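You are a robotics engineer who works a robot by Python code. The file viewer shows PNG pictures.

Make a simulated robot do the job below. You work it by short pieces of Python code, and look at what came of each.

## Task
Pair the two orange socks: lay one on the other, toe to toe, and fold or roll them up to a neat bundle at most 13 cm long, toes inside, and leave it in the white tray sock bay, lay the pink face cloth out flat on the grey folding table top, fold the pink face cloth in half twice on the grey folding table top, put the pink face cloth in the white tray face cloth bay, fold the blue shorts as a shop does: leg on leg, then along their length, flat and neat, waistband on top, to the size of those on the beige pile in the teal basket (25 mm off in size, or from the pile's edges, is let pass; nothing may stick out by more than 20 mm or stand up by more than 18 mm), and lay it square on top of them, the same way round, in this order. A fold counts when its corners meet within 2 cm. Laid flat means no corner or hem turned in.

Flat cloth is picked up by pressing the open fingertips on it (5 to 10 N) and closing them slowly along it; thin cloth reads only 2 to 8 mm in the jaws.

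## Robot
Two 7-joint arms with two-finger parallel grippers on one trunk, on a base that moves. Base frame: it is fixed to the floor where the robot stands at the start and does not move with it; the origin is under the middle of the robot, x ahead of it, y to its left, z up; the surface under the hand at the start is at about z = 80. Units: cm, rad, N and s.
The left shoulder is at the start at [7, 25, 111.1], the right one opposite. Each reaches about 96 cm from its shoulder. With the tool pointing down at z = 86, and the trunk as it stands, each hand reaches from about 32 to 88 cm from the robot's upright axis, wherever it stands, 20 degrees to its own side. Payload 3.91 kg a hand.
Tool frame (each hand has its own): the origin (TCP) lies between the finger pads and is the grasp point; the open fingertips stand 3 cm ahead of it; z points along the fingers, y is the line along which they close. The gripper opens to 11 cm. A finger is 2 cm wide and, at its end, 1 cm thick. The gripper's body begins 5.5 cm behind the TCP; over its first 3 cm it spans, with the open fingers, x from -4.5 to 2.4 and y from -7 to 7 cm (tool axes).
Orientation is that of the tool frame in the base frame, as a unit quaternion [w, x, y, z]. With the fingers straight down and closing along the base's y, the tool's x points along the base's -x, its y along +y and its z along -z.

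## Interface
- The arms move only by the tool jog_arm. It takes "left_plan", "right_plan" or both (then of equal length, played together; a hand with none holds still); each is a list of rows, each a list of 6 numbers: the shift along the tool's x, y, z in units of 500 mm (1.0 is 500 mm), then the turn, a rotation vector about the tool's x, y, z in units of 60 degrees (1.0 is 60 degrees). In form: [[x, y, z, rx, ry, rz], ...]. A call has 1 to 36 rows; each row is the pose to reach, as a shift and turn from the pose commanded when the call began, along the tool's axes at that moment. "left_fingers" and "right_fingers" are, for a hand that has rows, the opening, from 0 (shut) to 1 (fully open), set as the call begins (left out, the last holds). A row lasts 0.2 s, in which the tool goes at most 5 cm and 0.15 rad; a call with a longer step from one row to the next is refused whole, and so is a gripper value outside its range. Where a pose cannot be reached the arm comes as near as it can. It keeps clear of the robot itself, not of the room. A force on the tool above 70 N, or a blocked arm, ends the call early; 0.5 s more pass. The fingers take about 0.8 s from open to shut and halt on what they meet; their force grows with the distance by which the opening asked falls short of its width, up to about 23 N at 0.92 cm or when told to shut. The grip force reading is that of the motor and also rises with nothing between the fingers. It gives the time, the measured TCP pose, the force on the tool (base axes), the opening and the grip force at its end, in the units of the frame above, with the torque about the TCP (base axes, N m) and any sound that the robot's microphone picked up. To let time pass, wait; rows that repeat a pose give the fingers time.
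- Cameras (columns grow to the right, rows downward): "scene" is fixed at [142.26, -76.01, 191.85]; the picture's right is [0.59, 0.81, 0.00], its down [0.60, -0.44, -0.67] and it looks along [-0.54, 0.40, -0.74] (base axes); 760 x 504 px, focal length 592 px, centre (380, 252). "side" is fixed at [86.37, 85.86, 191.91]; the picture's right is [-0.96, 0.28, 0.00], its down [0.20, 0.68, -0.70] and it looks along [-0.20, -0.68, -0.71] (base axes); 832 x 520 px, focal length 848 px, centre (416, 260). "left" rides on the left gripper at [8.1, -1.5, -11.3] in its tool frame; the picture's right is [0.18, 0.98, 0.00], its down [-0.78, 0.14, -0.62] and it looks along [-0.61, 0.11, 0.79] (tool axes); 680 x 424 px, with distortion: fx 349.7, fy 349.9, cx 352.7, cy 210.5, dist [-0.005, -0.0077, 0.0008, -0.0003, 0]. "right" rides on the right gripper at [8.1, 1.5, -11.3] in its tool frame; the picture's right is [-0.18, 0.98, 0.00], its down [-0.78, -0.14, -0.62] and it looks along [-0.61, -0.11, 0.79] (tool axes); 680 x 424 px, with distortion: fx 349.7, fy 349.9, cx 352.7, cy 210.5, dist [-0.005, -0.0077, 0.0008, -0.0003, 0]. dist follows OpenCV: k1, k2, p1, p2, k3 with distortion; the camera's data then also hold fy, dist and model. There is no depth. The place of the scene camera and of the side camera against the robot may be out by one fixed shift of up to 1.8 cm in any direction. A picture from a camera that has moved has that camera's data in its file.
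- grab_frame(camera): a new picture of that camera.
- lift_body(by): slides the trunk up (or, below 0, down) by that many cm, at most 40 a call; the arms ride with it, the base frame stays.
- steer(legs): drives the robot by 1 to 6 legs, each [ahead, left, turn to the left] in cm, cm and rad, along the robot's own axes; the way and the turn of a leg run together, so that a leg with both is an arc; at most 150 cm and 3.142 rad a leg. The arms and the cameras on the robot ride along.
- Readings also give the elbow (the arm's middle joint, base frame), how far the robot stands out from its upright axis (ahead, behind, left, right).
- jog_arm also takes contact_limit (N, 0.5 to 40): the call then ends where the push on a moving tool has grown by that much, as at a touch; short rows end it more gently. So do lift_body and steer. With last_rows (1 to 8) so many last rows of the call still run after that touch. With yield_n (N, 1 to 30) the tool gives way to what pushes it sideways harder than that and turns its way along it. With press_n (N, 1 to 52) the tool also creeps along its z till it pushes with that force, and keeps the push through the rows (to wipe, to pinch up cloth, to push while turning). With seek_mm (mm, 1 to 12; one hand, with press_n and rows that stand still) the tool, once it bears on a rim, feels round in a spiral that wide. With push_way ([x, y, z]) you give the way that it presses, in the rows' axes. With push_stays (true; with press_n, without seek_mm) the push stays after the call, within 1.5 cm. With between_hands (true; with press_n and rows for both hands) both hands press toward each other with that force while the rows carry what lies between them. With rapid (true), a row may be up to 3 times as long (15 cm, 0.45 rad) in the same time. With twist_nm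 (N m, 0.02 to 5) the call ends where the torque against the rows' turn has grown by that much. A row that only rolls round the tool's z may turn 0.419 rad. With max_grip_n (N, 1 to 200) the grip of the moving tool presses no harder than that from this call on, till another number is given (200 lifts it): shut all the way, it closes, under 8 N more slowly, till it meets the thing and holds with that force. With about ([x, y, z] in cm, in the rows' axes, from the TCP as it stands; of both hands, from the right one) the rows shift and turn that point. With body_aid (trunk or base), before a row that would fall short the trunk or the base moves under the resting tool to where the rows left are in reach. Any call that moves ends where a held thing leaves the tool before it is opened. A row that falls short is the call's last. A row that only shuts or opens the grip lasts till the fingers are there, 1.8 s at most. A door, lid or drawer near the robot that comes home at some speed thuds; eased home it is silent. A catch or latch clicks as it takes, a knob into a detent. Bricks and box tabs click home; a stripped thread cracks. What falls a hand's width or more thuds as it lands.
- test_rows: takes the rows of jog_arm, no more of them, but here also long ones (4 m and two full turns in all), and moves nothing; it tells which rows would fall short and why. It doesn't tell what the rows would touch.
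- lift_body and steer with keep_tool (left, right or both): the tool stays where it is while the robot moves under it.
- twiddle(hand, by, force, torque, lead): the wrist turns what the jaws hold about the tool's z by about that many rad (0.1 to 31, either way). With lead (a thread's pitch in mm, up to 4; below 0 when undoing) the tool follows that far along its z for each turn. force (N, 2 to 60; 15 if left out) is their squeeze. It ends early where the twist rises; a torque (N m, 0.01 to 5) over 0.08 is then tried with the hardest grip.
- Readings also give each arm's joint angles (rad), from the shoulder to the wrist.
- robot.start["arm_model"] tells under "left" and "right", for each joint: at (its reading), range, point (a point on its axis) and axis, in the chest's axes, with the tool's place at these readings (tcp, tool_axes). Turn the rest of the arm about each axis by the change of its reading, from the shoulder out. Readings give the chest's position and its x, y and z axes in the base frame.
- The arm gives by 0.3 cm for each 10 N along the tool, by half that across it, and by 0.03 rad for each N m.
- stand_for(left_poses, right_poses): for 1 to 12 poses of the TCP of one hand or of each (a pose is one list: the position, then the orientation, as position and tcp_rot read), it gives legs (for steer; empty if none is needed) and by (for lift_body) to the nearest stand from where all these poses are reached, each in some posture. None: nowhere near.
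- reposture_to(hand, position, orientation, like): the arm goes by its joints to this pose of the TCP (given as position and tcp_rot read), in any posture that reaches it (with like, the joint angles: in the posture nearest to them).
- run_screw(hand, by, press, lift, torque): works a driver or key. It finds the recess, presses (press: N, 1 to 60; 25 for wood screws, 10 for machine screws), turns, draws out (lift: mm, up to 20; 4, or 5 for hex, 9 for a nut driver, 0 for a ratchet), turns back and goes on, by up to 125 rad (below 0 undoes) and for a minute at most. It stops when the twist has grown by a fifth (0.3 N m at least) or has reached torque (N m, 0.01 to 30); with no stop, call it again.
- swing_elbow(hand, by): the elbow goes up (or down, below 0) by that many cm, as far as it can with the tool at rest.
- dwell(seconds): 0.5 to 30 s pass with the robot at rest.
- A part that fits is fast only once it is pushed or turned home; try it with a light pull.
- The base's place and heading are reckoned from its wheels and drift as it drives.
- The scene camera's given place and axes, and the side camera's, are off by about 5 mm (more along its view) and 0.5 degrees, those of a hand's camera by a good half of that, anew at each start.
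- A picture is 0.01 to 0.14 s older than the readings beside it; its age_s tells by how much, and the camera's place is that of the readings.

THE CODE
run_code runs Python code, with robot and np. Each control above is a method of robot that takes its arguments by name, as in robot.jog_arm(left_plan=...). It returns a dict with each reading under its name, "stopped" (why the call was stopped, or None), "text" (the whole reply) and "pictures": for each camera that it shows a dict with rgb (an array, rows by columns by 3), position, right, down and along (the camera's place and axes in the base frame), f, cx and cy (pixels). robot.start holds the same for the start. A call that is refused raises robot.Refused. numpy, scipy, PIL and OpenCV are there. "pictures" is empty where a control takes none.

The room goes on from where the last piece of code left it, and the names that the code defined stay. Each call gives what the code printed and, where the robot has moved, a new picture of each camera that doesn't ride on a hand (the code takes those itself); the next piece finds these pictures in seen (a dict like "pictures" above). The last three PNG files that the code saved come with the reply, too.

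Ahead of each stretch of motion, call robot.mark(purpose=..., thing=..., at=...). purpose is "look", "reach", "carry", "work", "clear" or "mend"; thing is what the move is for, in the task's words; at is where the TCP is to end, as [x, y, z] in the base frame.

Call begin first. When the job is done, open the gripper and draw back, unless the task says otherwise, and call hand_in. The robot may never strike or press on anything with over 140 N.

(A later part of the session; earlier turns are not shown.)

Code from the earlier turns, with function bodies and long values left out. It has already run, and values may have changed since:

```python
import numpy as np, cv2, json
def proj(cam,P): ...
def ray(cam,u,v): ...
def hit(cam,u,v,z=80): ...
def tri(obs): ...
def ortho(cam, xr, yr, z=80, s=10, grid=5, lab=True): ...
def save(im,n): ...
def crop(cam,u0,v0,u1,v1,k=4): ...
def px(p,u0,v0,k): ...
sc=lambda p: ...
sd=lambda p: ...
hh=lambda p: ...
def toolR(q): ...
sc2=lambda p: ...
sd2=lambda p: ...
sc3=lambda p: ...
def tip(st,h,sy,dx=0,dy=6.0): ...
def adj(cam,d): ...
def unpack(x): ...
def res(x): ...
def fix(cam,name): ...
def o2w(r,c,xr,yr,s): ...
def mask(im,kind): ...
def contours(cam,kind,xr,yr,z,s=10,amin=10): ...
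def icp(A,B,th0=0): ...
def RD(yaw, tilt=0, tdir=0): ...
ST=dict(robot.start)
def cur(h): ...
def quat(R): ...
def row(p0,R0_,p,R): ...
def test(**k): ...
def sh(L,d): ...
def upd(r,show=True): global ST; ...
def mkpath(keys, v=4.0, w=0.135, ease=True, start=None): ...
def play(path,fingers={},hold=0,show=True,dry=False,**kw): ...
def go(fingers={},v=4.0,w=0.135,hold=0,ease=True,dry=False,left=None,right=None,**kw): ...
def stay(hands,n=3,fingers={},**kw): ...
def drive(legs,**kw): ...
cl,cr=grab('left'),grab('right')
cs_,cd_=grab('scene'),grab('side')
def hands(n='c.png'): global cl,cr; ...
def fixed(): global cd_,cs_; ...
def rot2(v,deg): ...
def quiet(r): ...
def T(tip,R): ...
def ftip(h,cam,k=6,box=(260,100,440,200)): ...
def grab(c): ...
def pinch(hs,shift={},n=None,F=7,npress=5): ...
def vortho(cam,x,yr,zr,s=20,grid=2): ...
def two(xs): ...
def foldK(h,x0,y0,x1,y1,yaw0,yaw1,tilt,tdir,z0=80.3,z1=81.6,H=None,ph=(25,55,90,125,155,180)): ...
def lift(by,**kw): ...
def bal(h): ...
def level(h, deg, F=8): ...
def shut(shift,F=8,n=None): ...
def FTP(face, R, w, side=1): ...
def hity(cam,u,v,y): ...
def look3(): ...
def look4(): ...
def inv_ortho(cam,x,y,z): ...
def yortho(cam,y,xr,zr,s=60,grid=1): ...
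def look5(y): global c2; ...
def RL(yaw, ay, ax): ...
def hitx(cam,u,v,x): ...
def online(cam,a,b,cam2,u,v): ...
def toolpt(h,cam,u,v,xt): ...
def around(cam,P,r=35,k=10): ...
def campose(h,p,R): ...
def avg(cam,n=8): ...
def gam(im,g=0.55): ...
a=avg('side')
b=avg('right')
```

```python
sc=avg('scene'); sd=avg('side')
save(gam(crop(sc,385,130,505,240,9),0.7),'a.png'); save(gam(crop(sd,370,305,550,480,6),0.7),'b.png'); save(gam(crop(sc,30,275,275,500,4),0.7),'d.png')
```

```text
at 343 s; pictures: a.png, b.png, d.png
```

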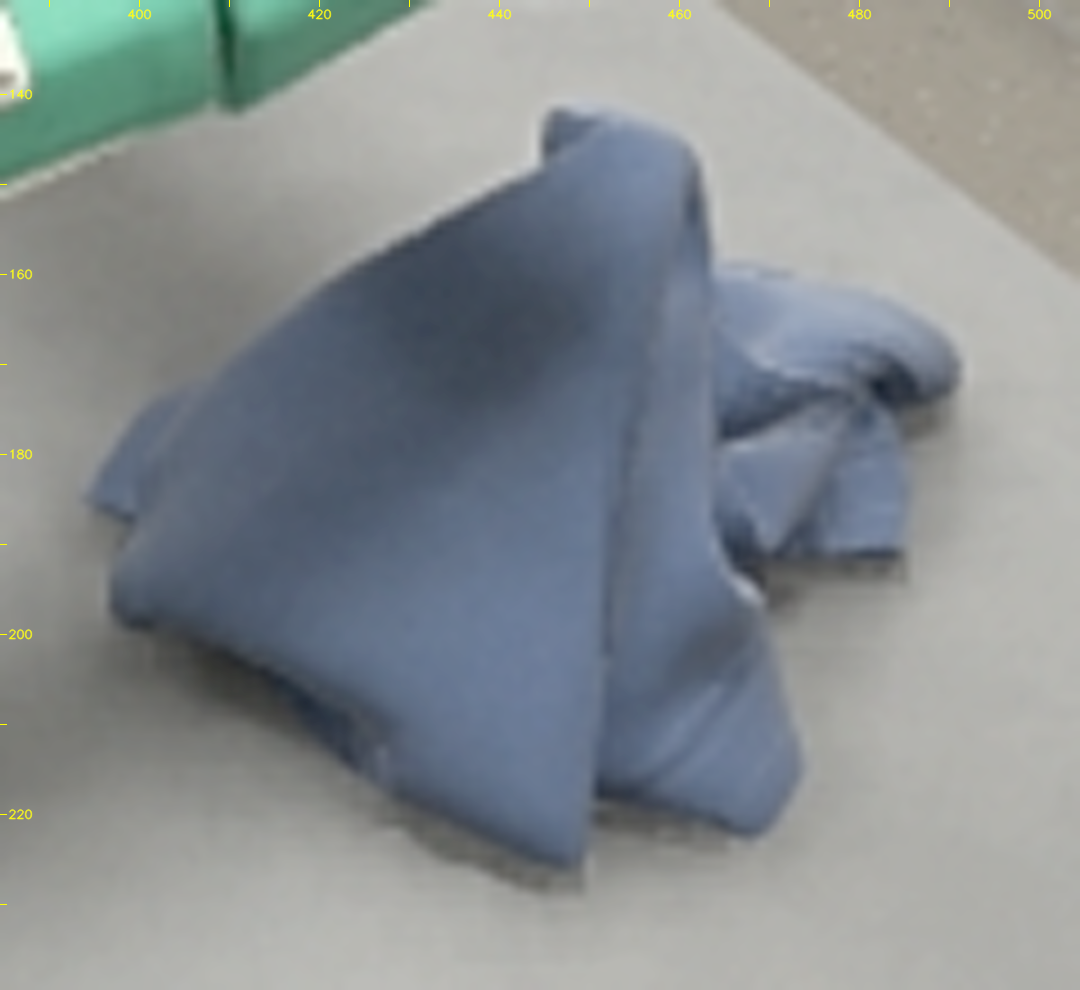

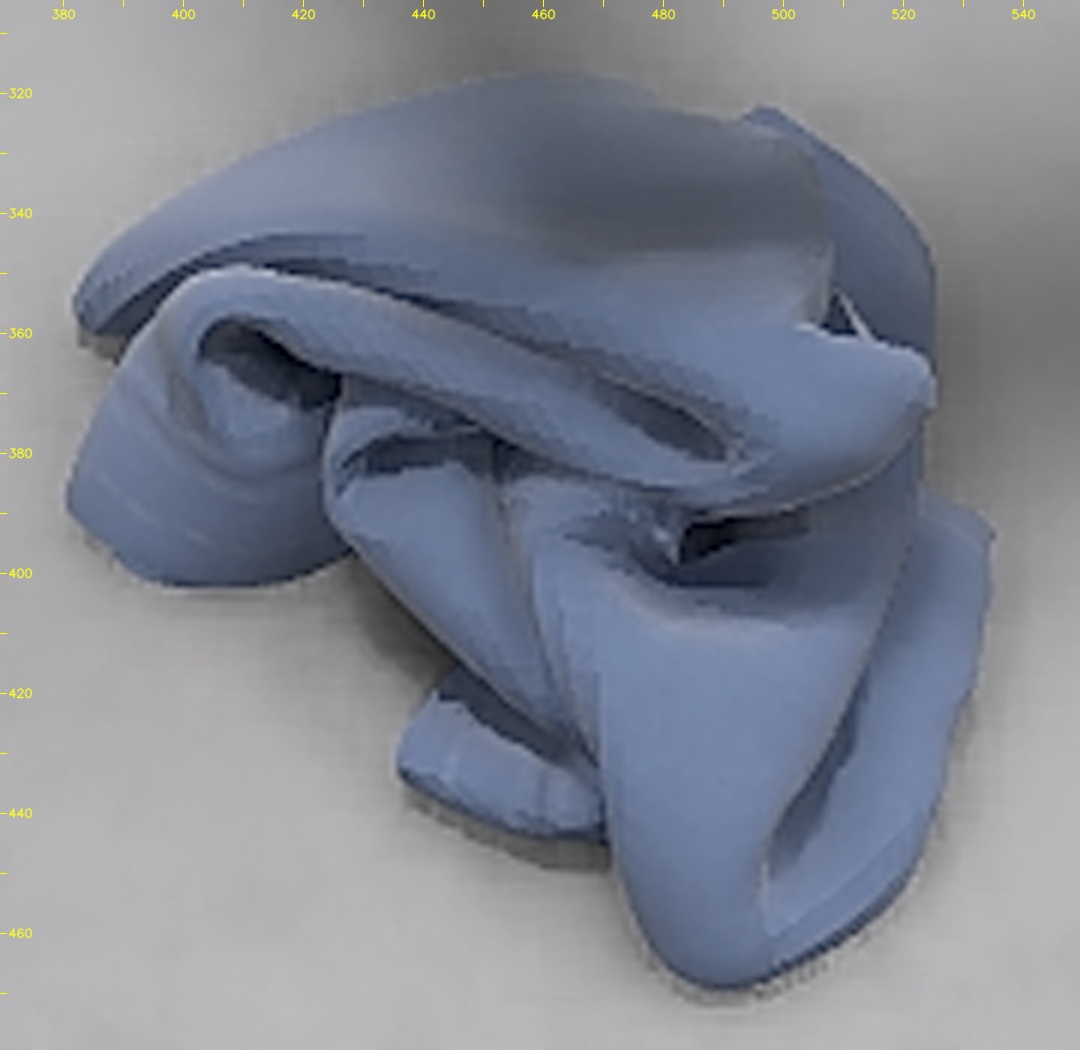

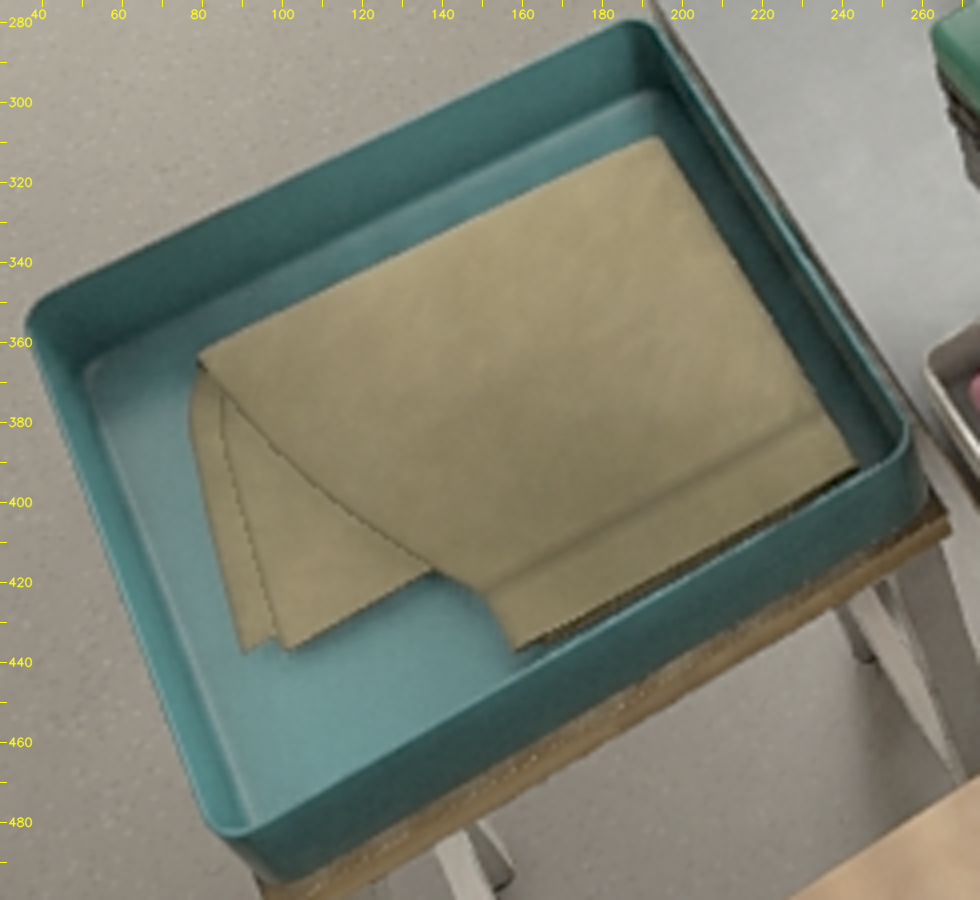

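```python
pr,Rr=np.array([70.5,-44.5,89.]),RD(-172,45,0)
c=campose('right',pr,Rr); print(np.round(c['position'],1),np.round(proj(c,np.array([[78.6,-43,82],[78.6,-56,82],[78.6,-48,80.3]])),0).tolist())
L=[(np.array([56,-18,99.]),RD(-14,22,-28)),(np.array([49,7,103.]),RD(0,0,0))]
Rk=[(np.array([76,-46.5,96.]),RD(-174,12,0)),(pr,Rr)]
c=campose('left',*L[-1]); print(np.round(proj(c,np.array([[44,0,81],[69,0,81],[69,10,81],[50,25,81],[50,15,90]])),0).tolist())
r=go(left=L,right=Rk,dry=True)
```

```text
[ 68.  -45.1 102.7] [[323.0, 86.0], [532.0, 77.0], [400.0, 95.0]]
[[276.0, -29.0], [267.0, 214.0], [348.0, 225.0], [532.0, 99.0], [456.0, 120.0]]
14 rows: every row is in reach
at 343 s; pictures: scene, side
```

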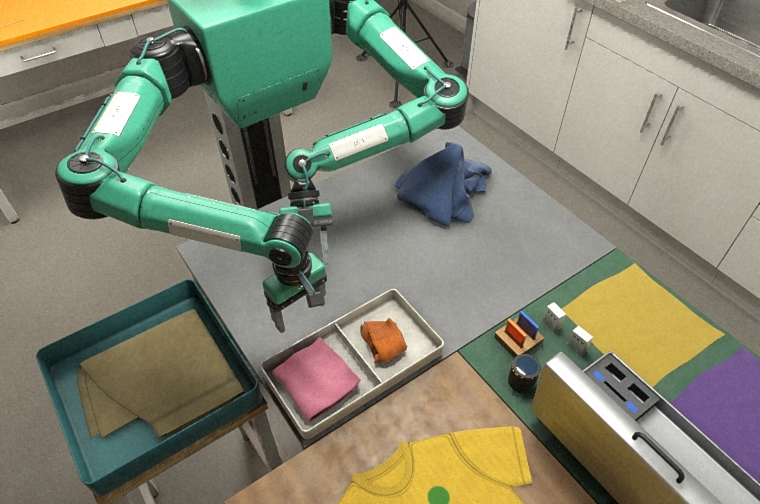

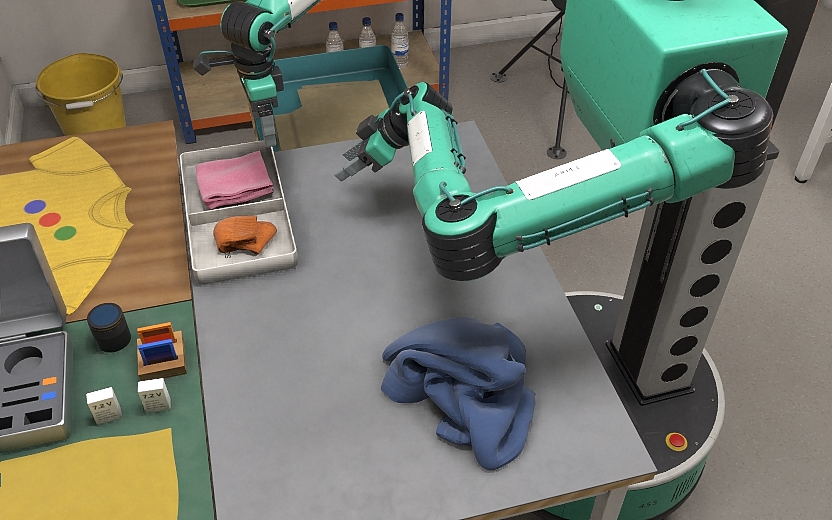

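```python
L=[(np.array([55,-18,100.]),RD(-14,24,-28)),(np.array([50,7,106.]),RD(0,3,0))]
robot.mark(purpose='look',thing='pink face cloth, blue shorts',at=list(pr))
r=go(left=L,right=Rk,fingers={'left':7},v=4.5)
fixed(); hands()
b=avg('right',4); save(gam(crop(b,280,10,580,150,4),0.7),'b.png')
a=avg('left',4); save(gam(crop(a,180,0,620,280,3),0.7),'a.png')
```

```text
t=346.5 stopped=None
 left p=[50.15, 7.13, 105.96] F=[0.4, -0.1, 0.3] w=7.03 g=0.1
 right p=[70.54, -44.48, 88.89] F=[0.1, -0.4, -0.3] w=8.6 g=0.0
  note: ["left joints allow a turn about the tool's z of: [4.189, -1.745]", "right joints allow a turn about the tool's z of: [2.443, -4.887]"]
at 346 s; pictures: scene, side, c.png, b.png, a.png
```

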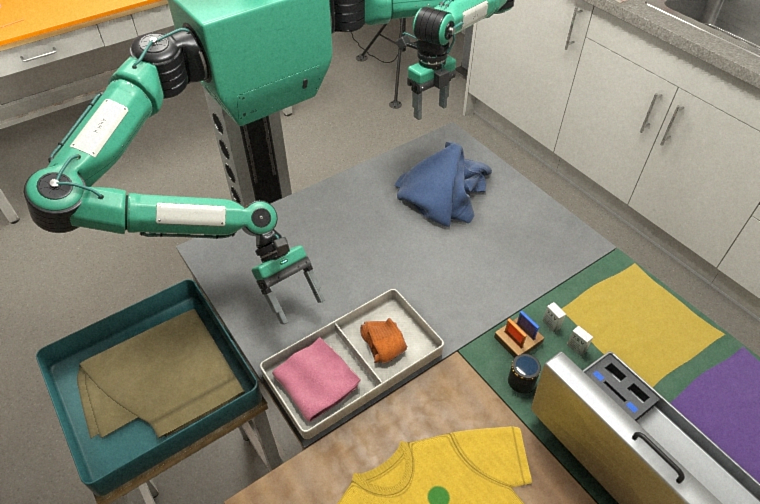

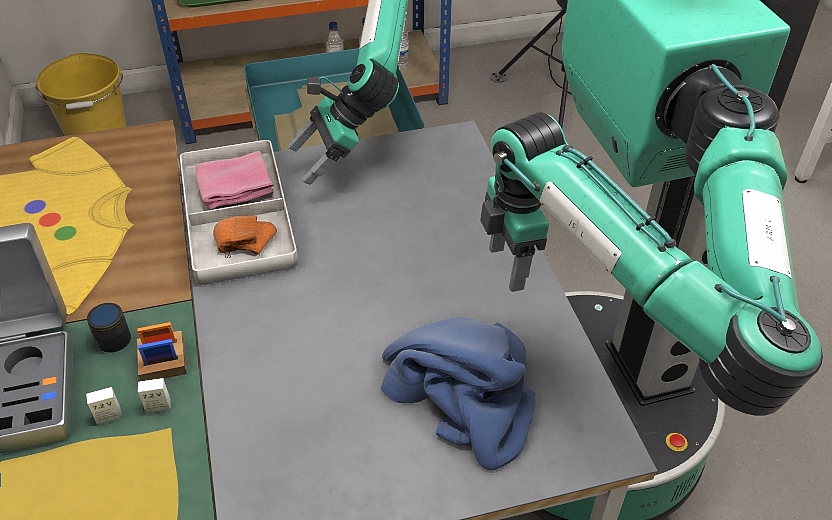

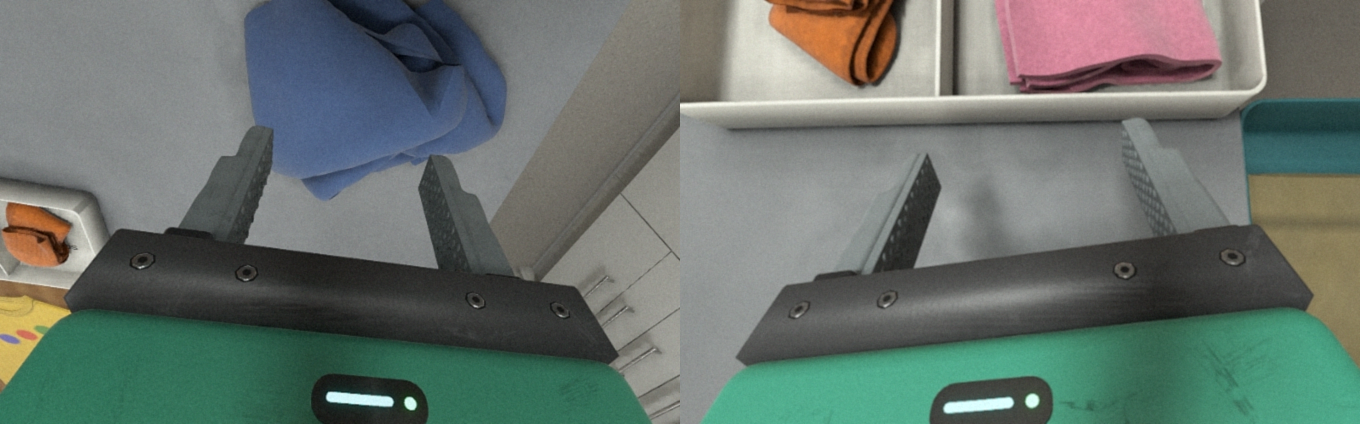

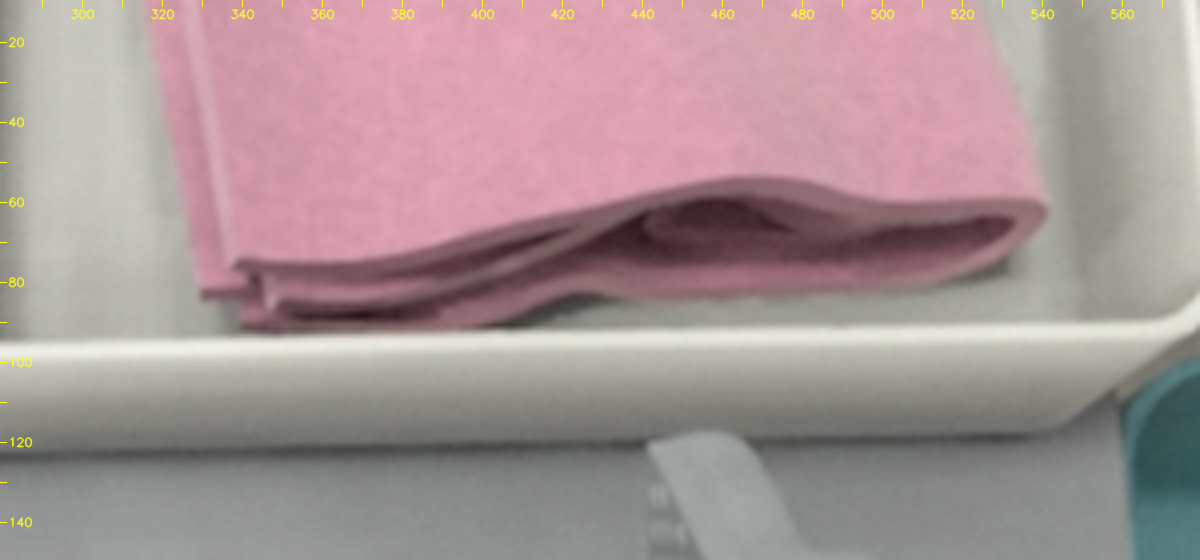

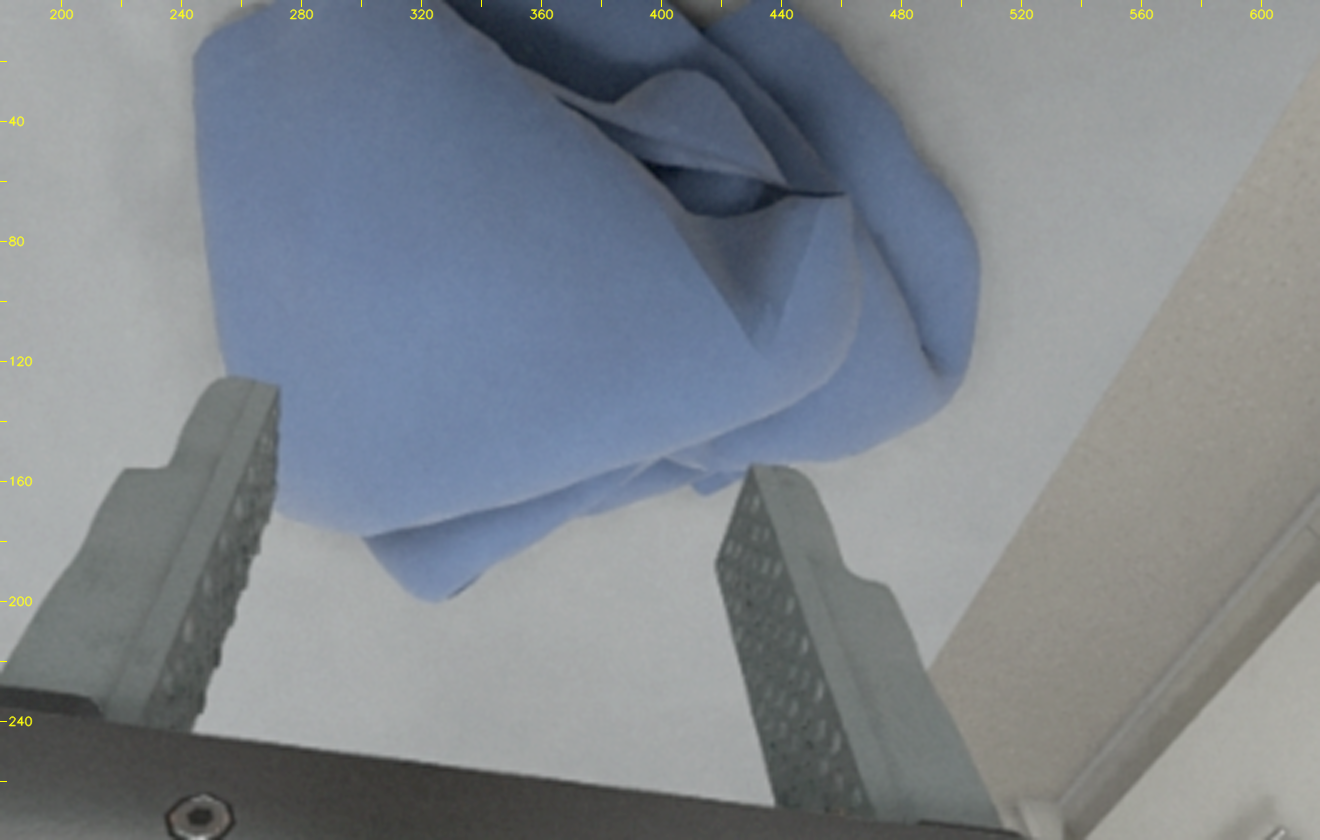

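```python
def enh(im,clip=3.0):
    lab=cv2.cvtColor(im,cv2.COLOR_RGB2LAB); lab[...,0]=cv2.createCLAHE(clip,(6,6)).apply(lab[...,0]); return cv2.cvtColor(lab,cv2.COLOR_LAB2RGB)
def hp(cam,s=3,g=4):
    c=dict(cam); im=cam['rgb'].astype(np.float32); bl=cv2.GaussianBlur(im,(0,0),s); c['rgb']=np.clip(1.4*bl+g*(im-bl),0,255).astype(np.uint8); return c
sc=avg('scene',16); sd=avg('side',16); al=avg('left',12)
save(crop(hp(sd),370,305,550,480,6),'a.png'); save(crop(hp(sc),385,130,505,240,9),'b.png'); save(crop(hp(al),230,0,520,210,4),'d.png')
```

```text
at 346 s; pictures: a.png, b.png, d.png
```

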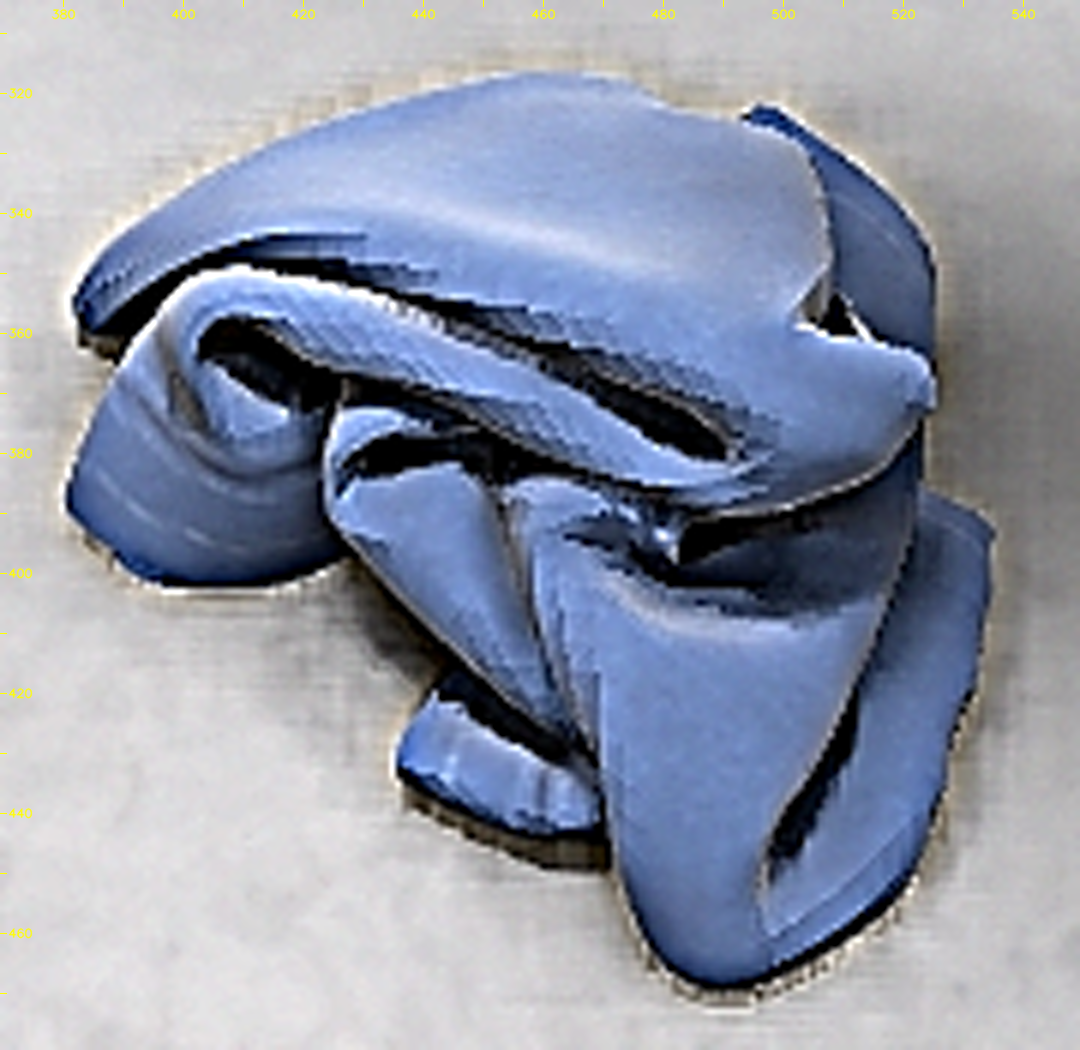

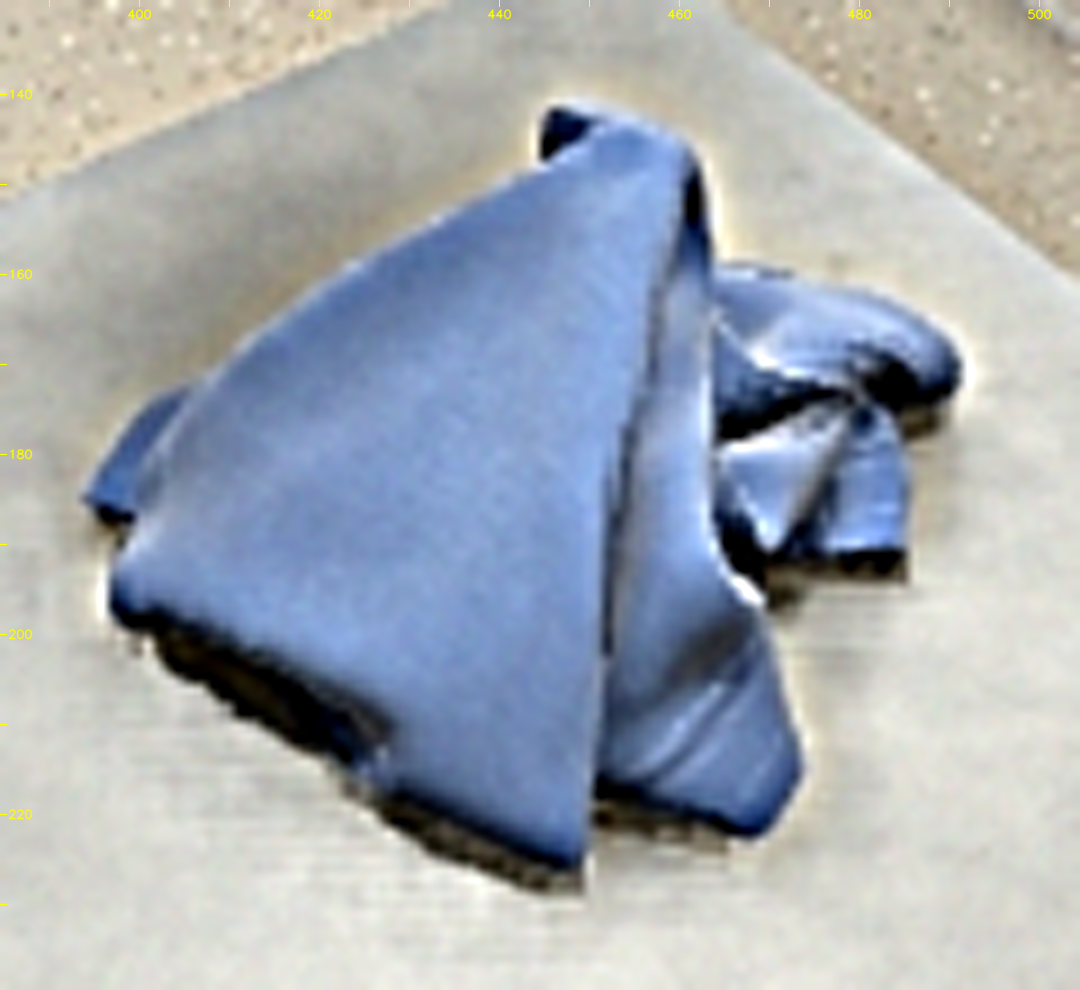

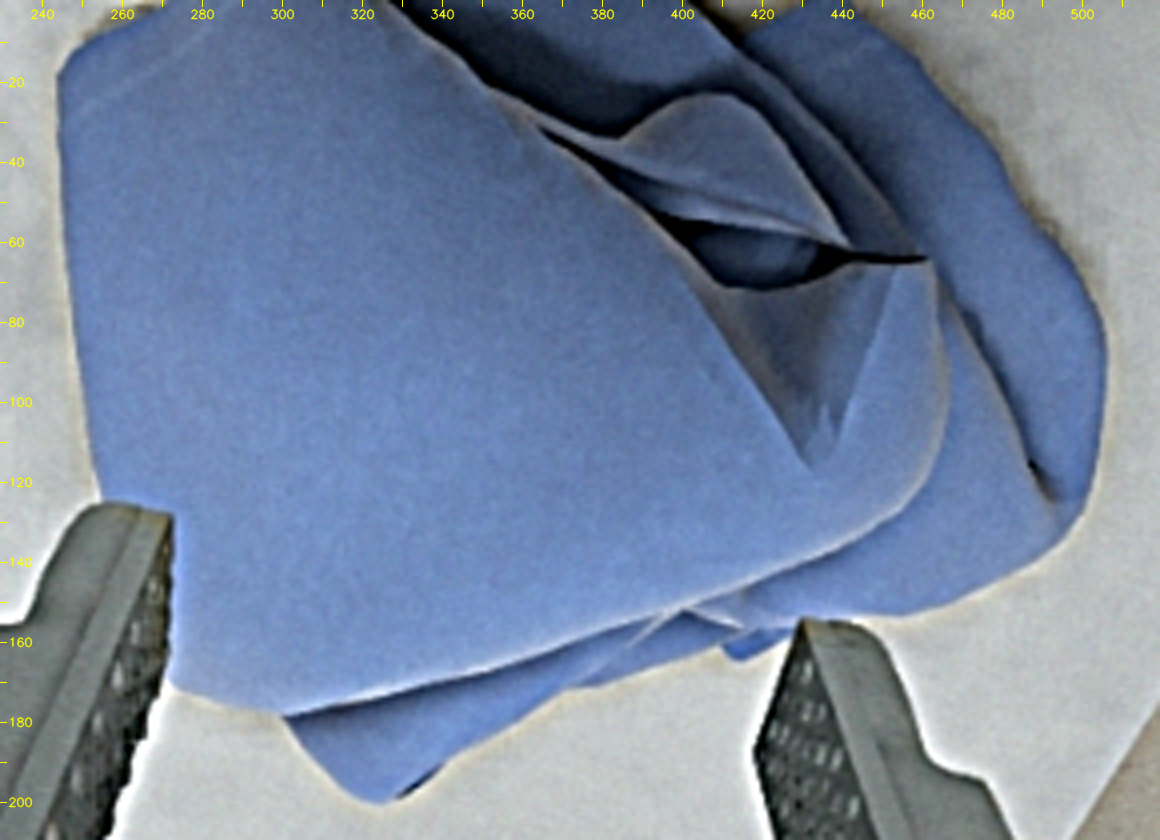

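```python
for n,a,b in [('A corner',(468,222),(381,389)),('A waist',(473.5,215),(393,401)),('A dark line seam',(456,217.5),(393,369)),('B corner',(485,191),(436,434)),('B dark',(485.5,180),(460,443)),('fold tip',(448,226),(382,357)),('crotch',(446,142),(524,370))]:
    print(n,tri([(sc,*a),(sd,*b)]))
o1=ortho(hp(sd),(40,76),(-8,30),81,26,2); o2=ortho(hp(sc),(40,76),(-8,30),81,26,2)
save(o1,'a.png'); save(o2,'b.png')
```

```text
A corner (array([69.14517598,  6.27599612, 79.99686957]), [0.18, 0.18])
A waist (array([68.0049818 ,  9.12865375, 80.04477383]), [0.08, 0.08])
A dark line seam (array([66.67526196,  3.96287755, 81.20791583]), [0.02, 0.02])
B corner (array([63.47596689, 17.30003296, 80.79084296]), [0.03, 0.03])
B dark (array([60.59871671, 20.08531351, 81.2464732 ]), [0.02, 0.02])
fold tip (array([67.56536287,  0.64809417, 80.7085725 ]), [0.11, 0.11])
crotch (array([49.02718496, 15.17318535, 89.05196153]), [0.31, 0.31])
at 346 s; pictures: a.png, b.png
```

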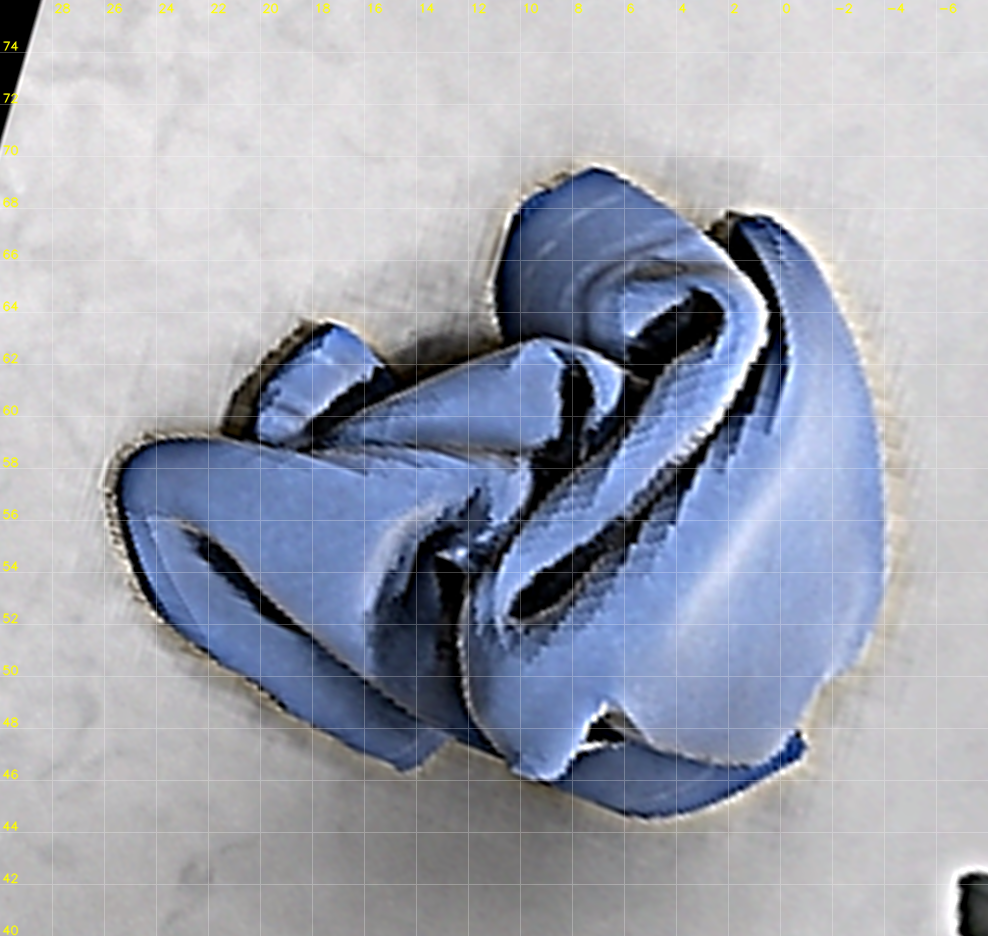

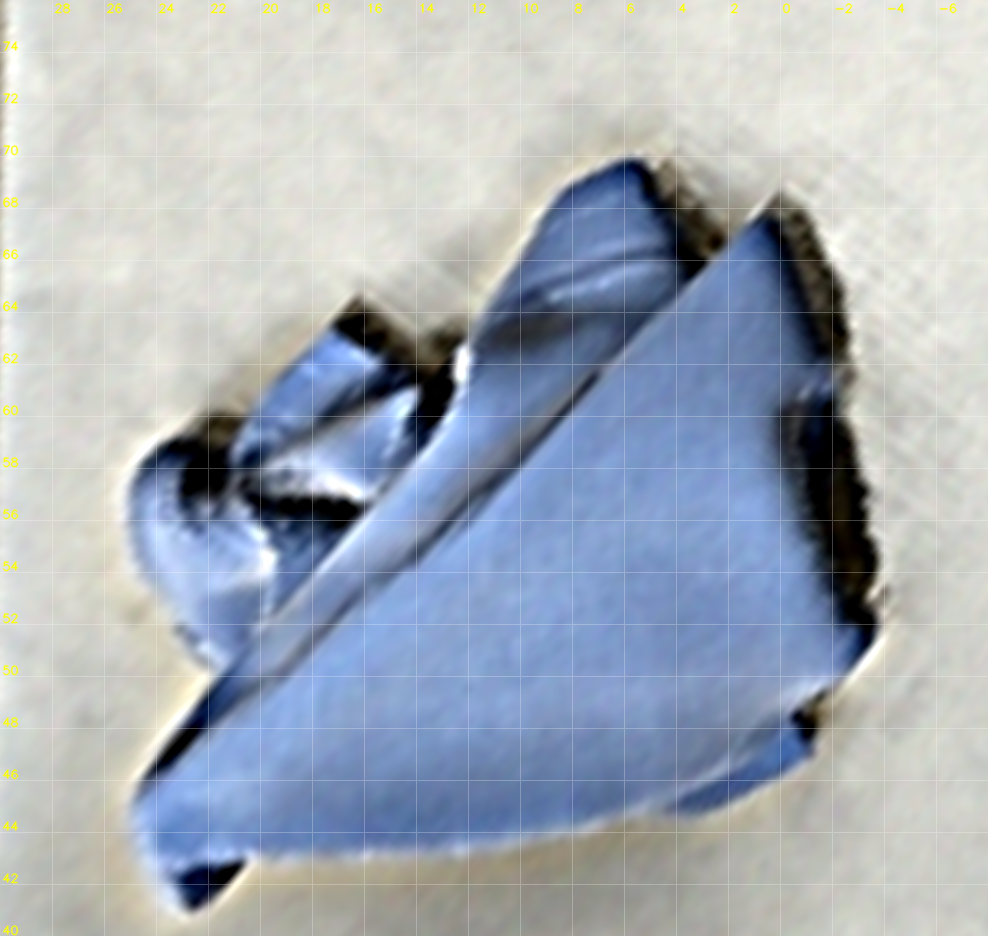

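```python
robot.mark(purpose='reach',thing='blue shorts',at=[68,5,92])
drive([[-5,22,0]])
print({k:ST[k] for k in ST if 'base' in k or 'chest' in k or 'robot' in k})
ks=[(np.array([69,-10,94.]),RD(-200,18,0)),(np.array([69.5,4.0,92.]),RD(-220,0,0))]
r=go(right=ks,dry=True)
if 'every row' in r['text']:
    go(right=ks,fingers={'right':4.6})
    hands(); ar=avg('right',6); save(crop(hp(ar,4,2.5),180,0,540,260,3),'a.png')
```

```text
t=348.6 stopped=None
 left p=[45.38, 29.11, 105.97] F=[0.1, 0.1, 0.2] w=7.03 g=0.1
 right p=[65.56, -22.61, 88.95] F=[0.2, -0.3, -0.3] w=8.6 g=0.0
[4.83, 2.25, -0.007] [5.57, 2.41, 118.48]
{'robot x, y, heading': [4.83, 2.25, -0.007], 'chest position': [5.57, 2.41, 118.48], 'chest axes': [[1.0, -0.0075, -0.003], [0.0075, 1.0, -0.0008], [0.003, 0.0008, 1.0]]}
11 rows: every row is in reach
t=351.2 stopped=None
 left p=[45.43, 29.08, 105.96] F=[-0.1, 0.0, 0.3] w=7.03 g=0.1
 right p=[69.5, 3.97, 92.02] F=[0.0, -0.3, -0.2] w=4.6 g=0.0
  note: ["right joints allow a turn about the tool's z of: [1.222, -4.712]"]
at 351 s; pictures: scene, side, c.png, a.png
```

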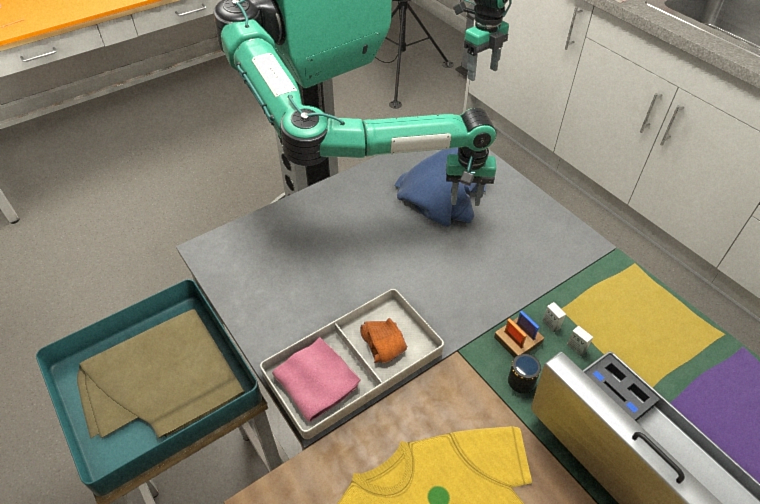

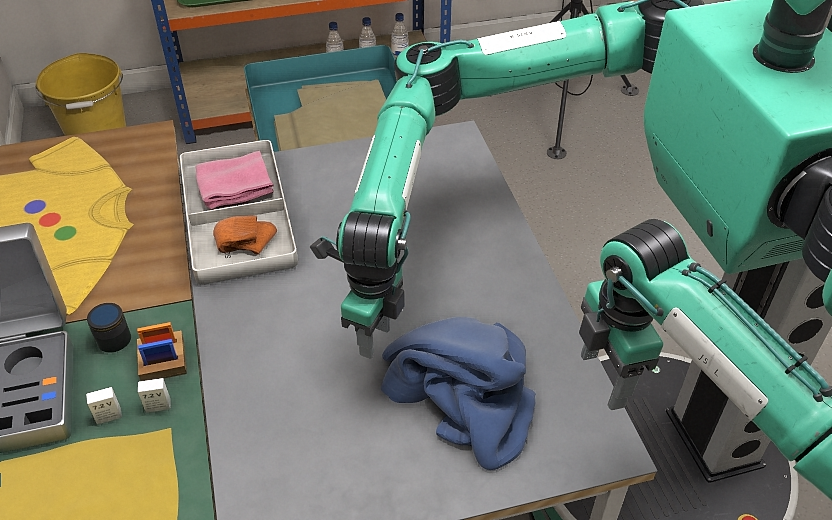

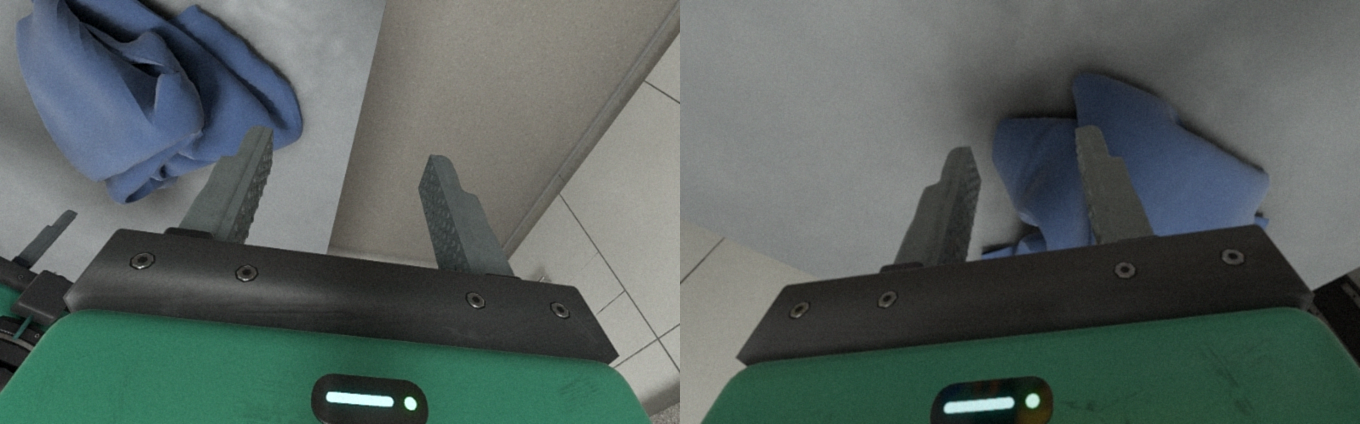

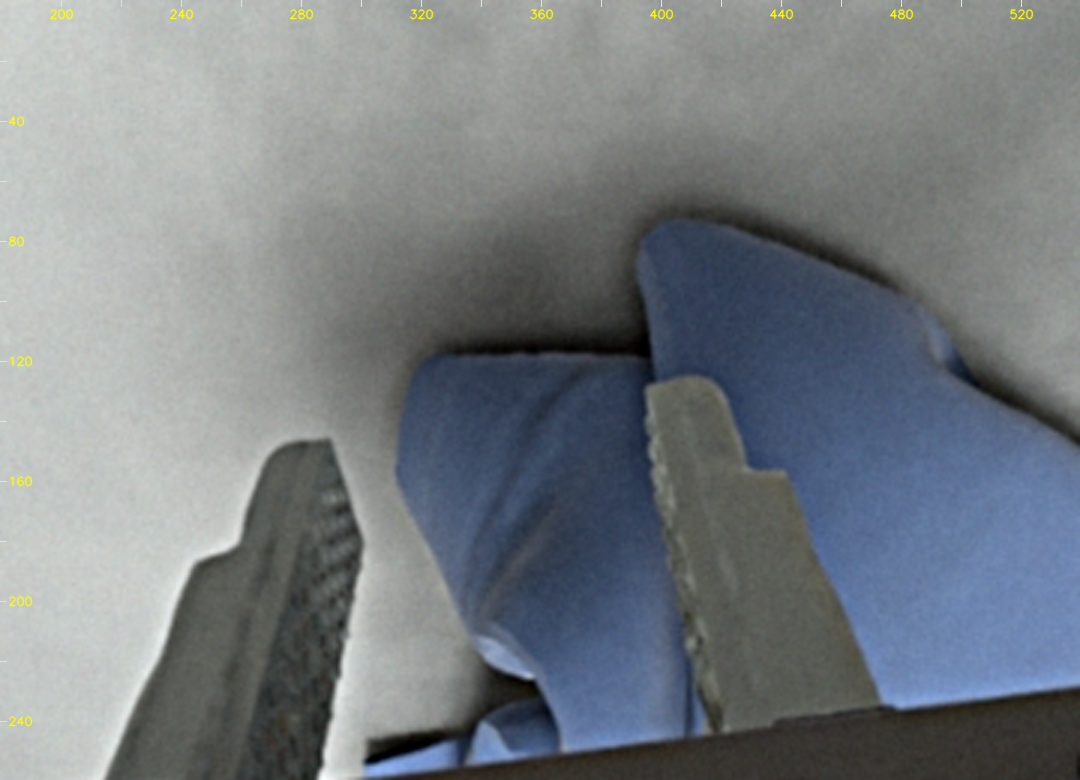

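```python
sd2=avg('side',6)
A,e=tri([(ar,321,119),(sd2,381,389)]); print(A,e)
print(hit(ar,321,119,80.5),hit(ar,313,157,80.5),tri([(ar,367,118.5),(sd2,393,369)]), tri([(ar,313,157),(sd2,393,401)]))
```

```text
[69.57749353  6.61150997 80.27528135] [0.22, 0.22]
[69.84782734  6.51683461 80.5       ] [68.53734091  9.29195094 80.5       ] (array([67.17076928,  4.1951633 , 81.33398923]), [0.48, 0.48]) (array([68.30403597,  9.39486648, 80.31119048]), [0.18, 0.18])
at 351 s; pictures: none, as the robot has not moved
```

```python
RA=RD(-235); gA=np.array([66.9,6.8,80.9])
robot.mark(purpose='reach',thing='blue shorts',at=[66.9,6.8,83.6])
go(right=[T(gA+[0.3,0,5],RA),T(gA,RA)],fingers={'right':4.3},v=2.2)
stay(['right'],4,press_n=7.5,push_stays=True); print(bal('right'))
hands(); fixed(); save(gam(crop(cd_,360,290,550,480,5),0.7),'a.png')
```

```text
t=353.0 stopped=None
 left p=[45.37, 29.09, 105.98] F=[-0.1, -0.3, 0.4] w=7.03 g=0.0
 right p=[67.0, 6.78, 84.27] F=[0.8, -0.6, 7.2] w=4.3 g=0.1
  note: ["right joints allow a turn about the tool's z of: [0.873, -5.061]"]
t=353.9 stopped=None
 left p=[45.4, 29.09, 105.96] F=[0.1, -0.1, 0.6] w=7.03 g=0.0
 right p=[67.02, 6.78, 84.25] F=[0.7, -0.5, 7.5] w=4.3 g=0.2
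  note: ["right joints allow a turn about the tool's z of: [0.873, -5.061]"]
(array([1.12, 2.43]), array([-0.82, -0.58,  0.01]))
at 354 s; pictures: scene, side, c.png, a.png
```

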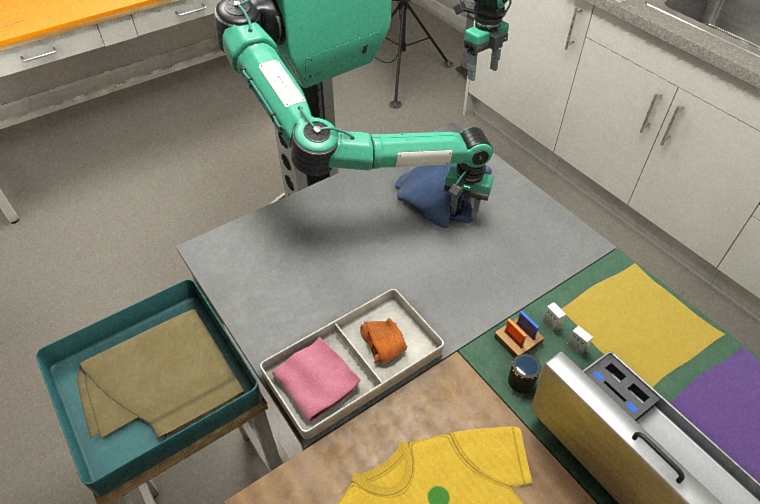

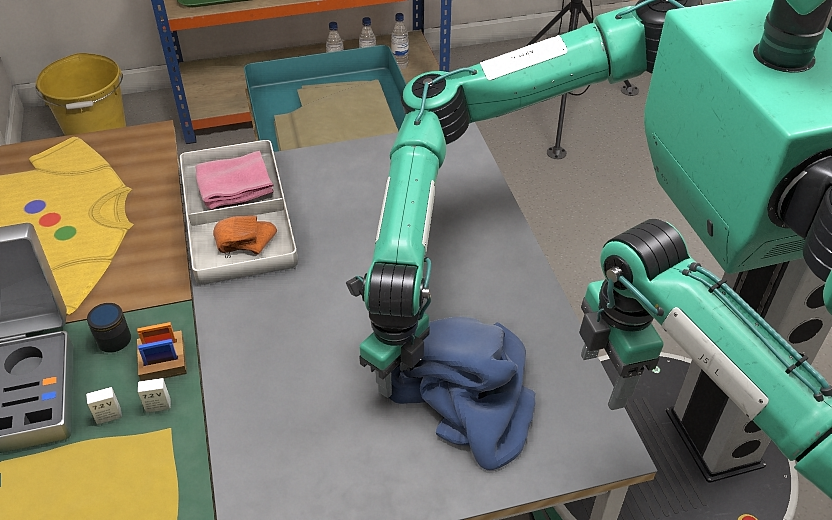

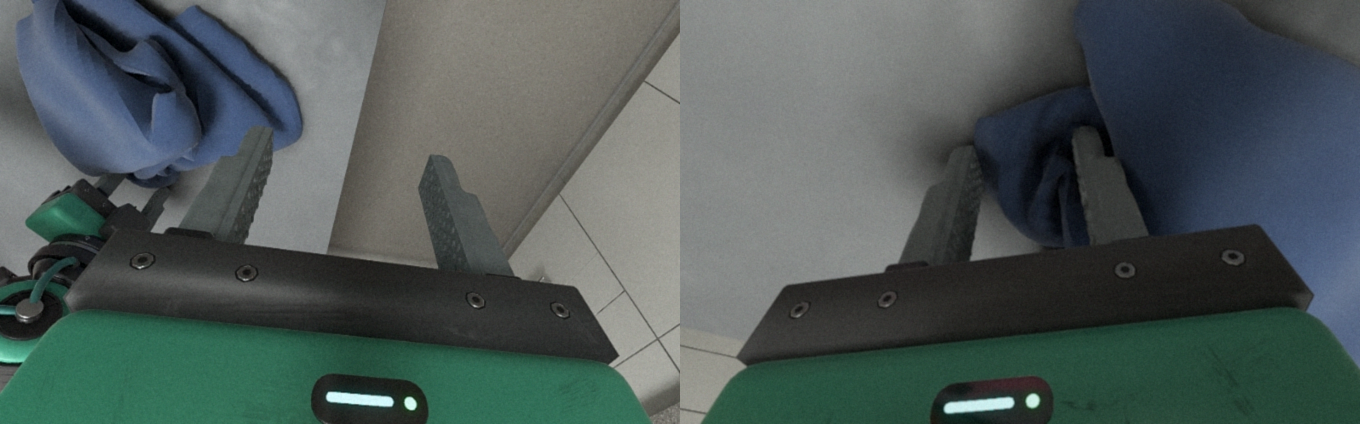

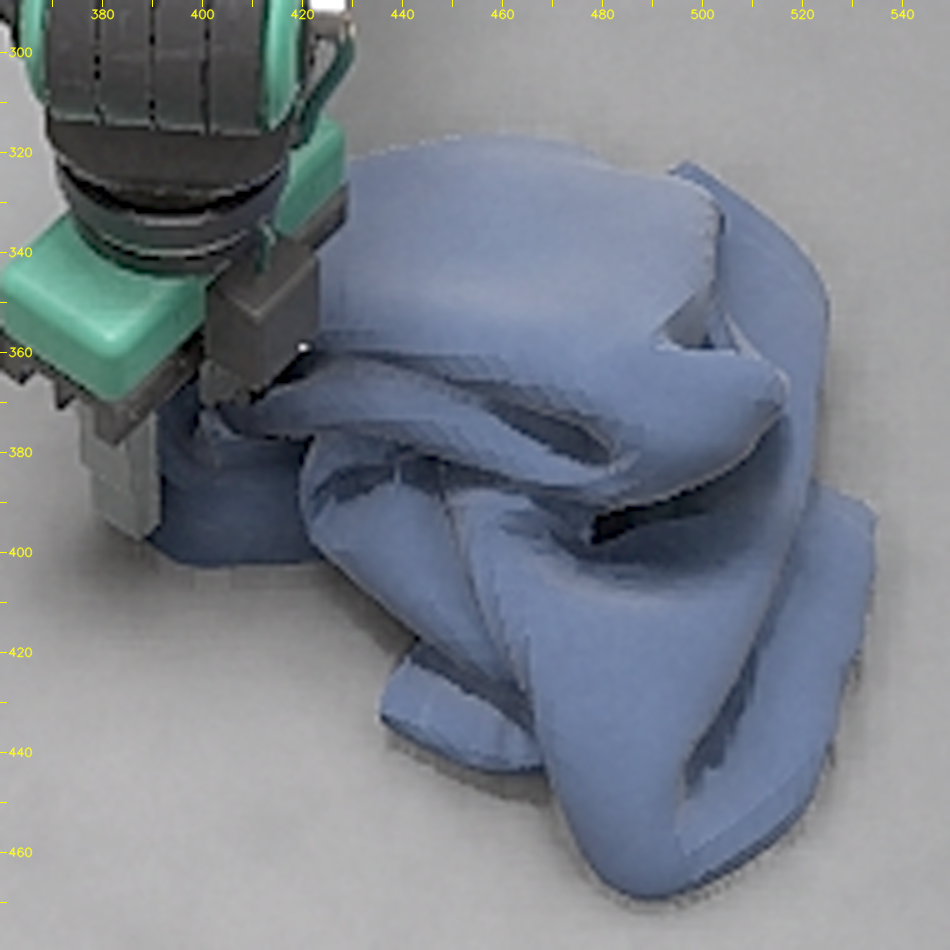

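```python
ar=avg('right',6); save(crop(hp(ar,4,2.5),240,60,480,260,5),'a.png')
```

```text
at 354 s; pictures: a.png
```

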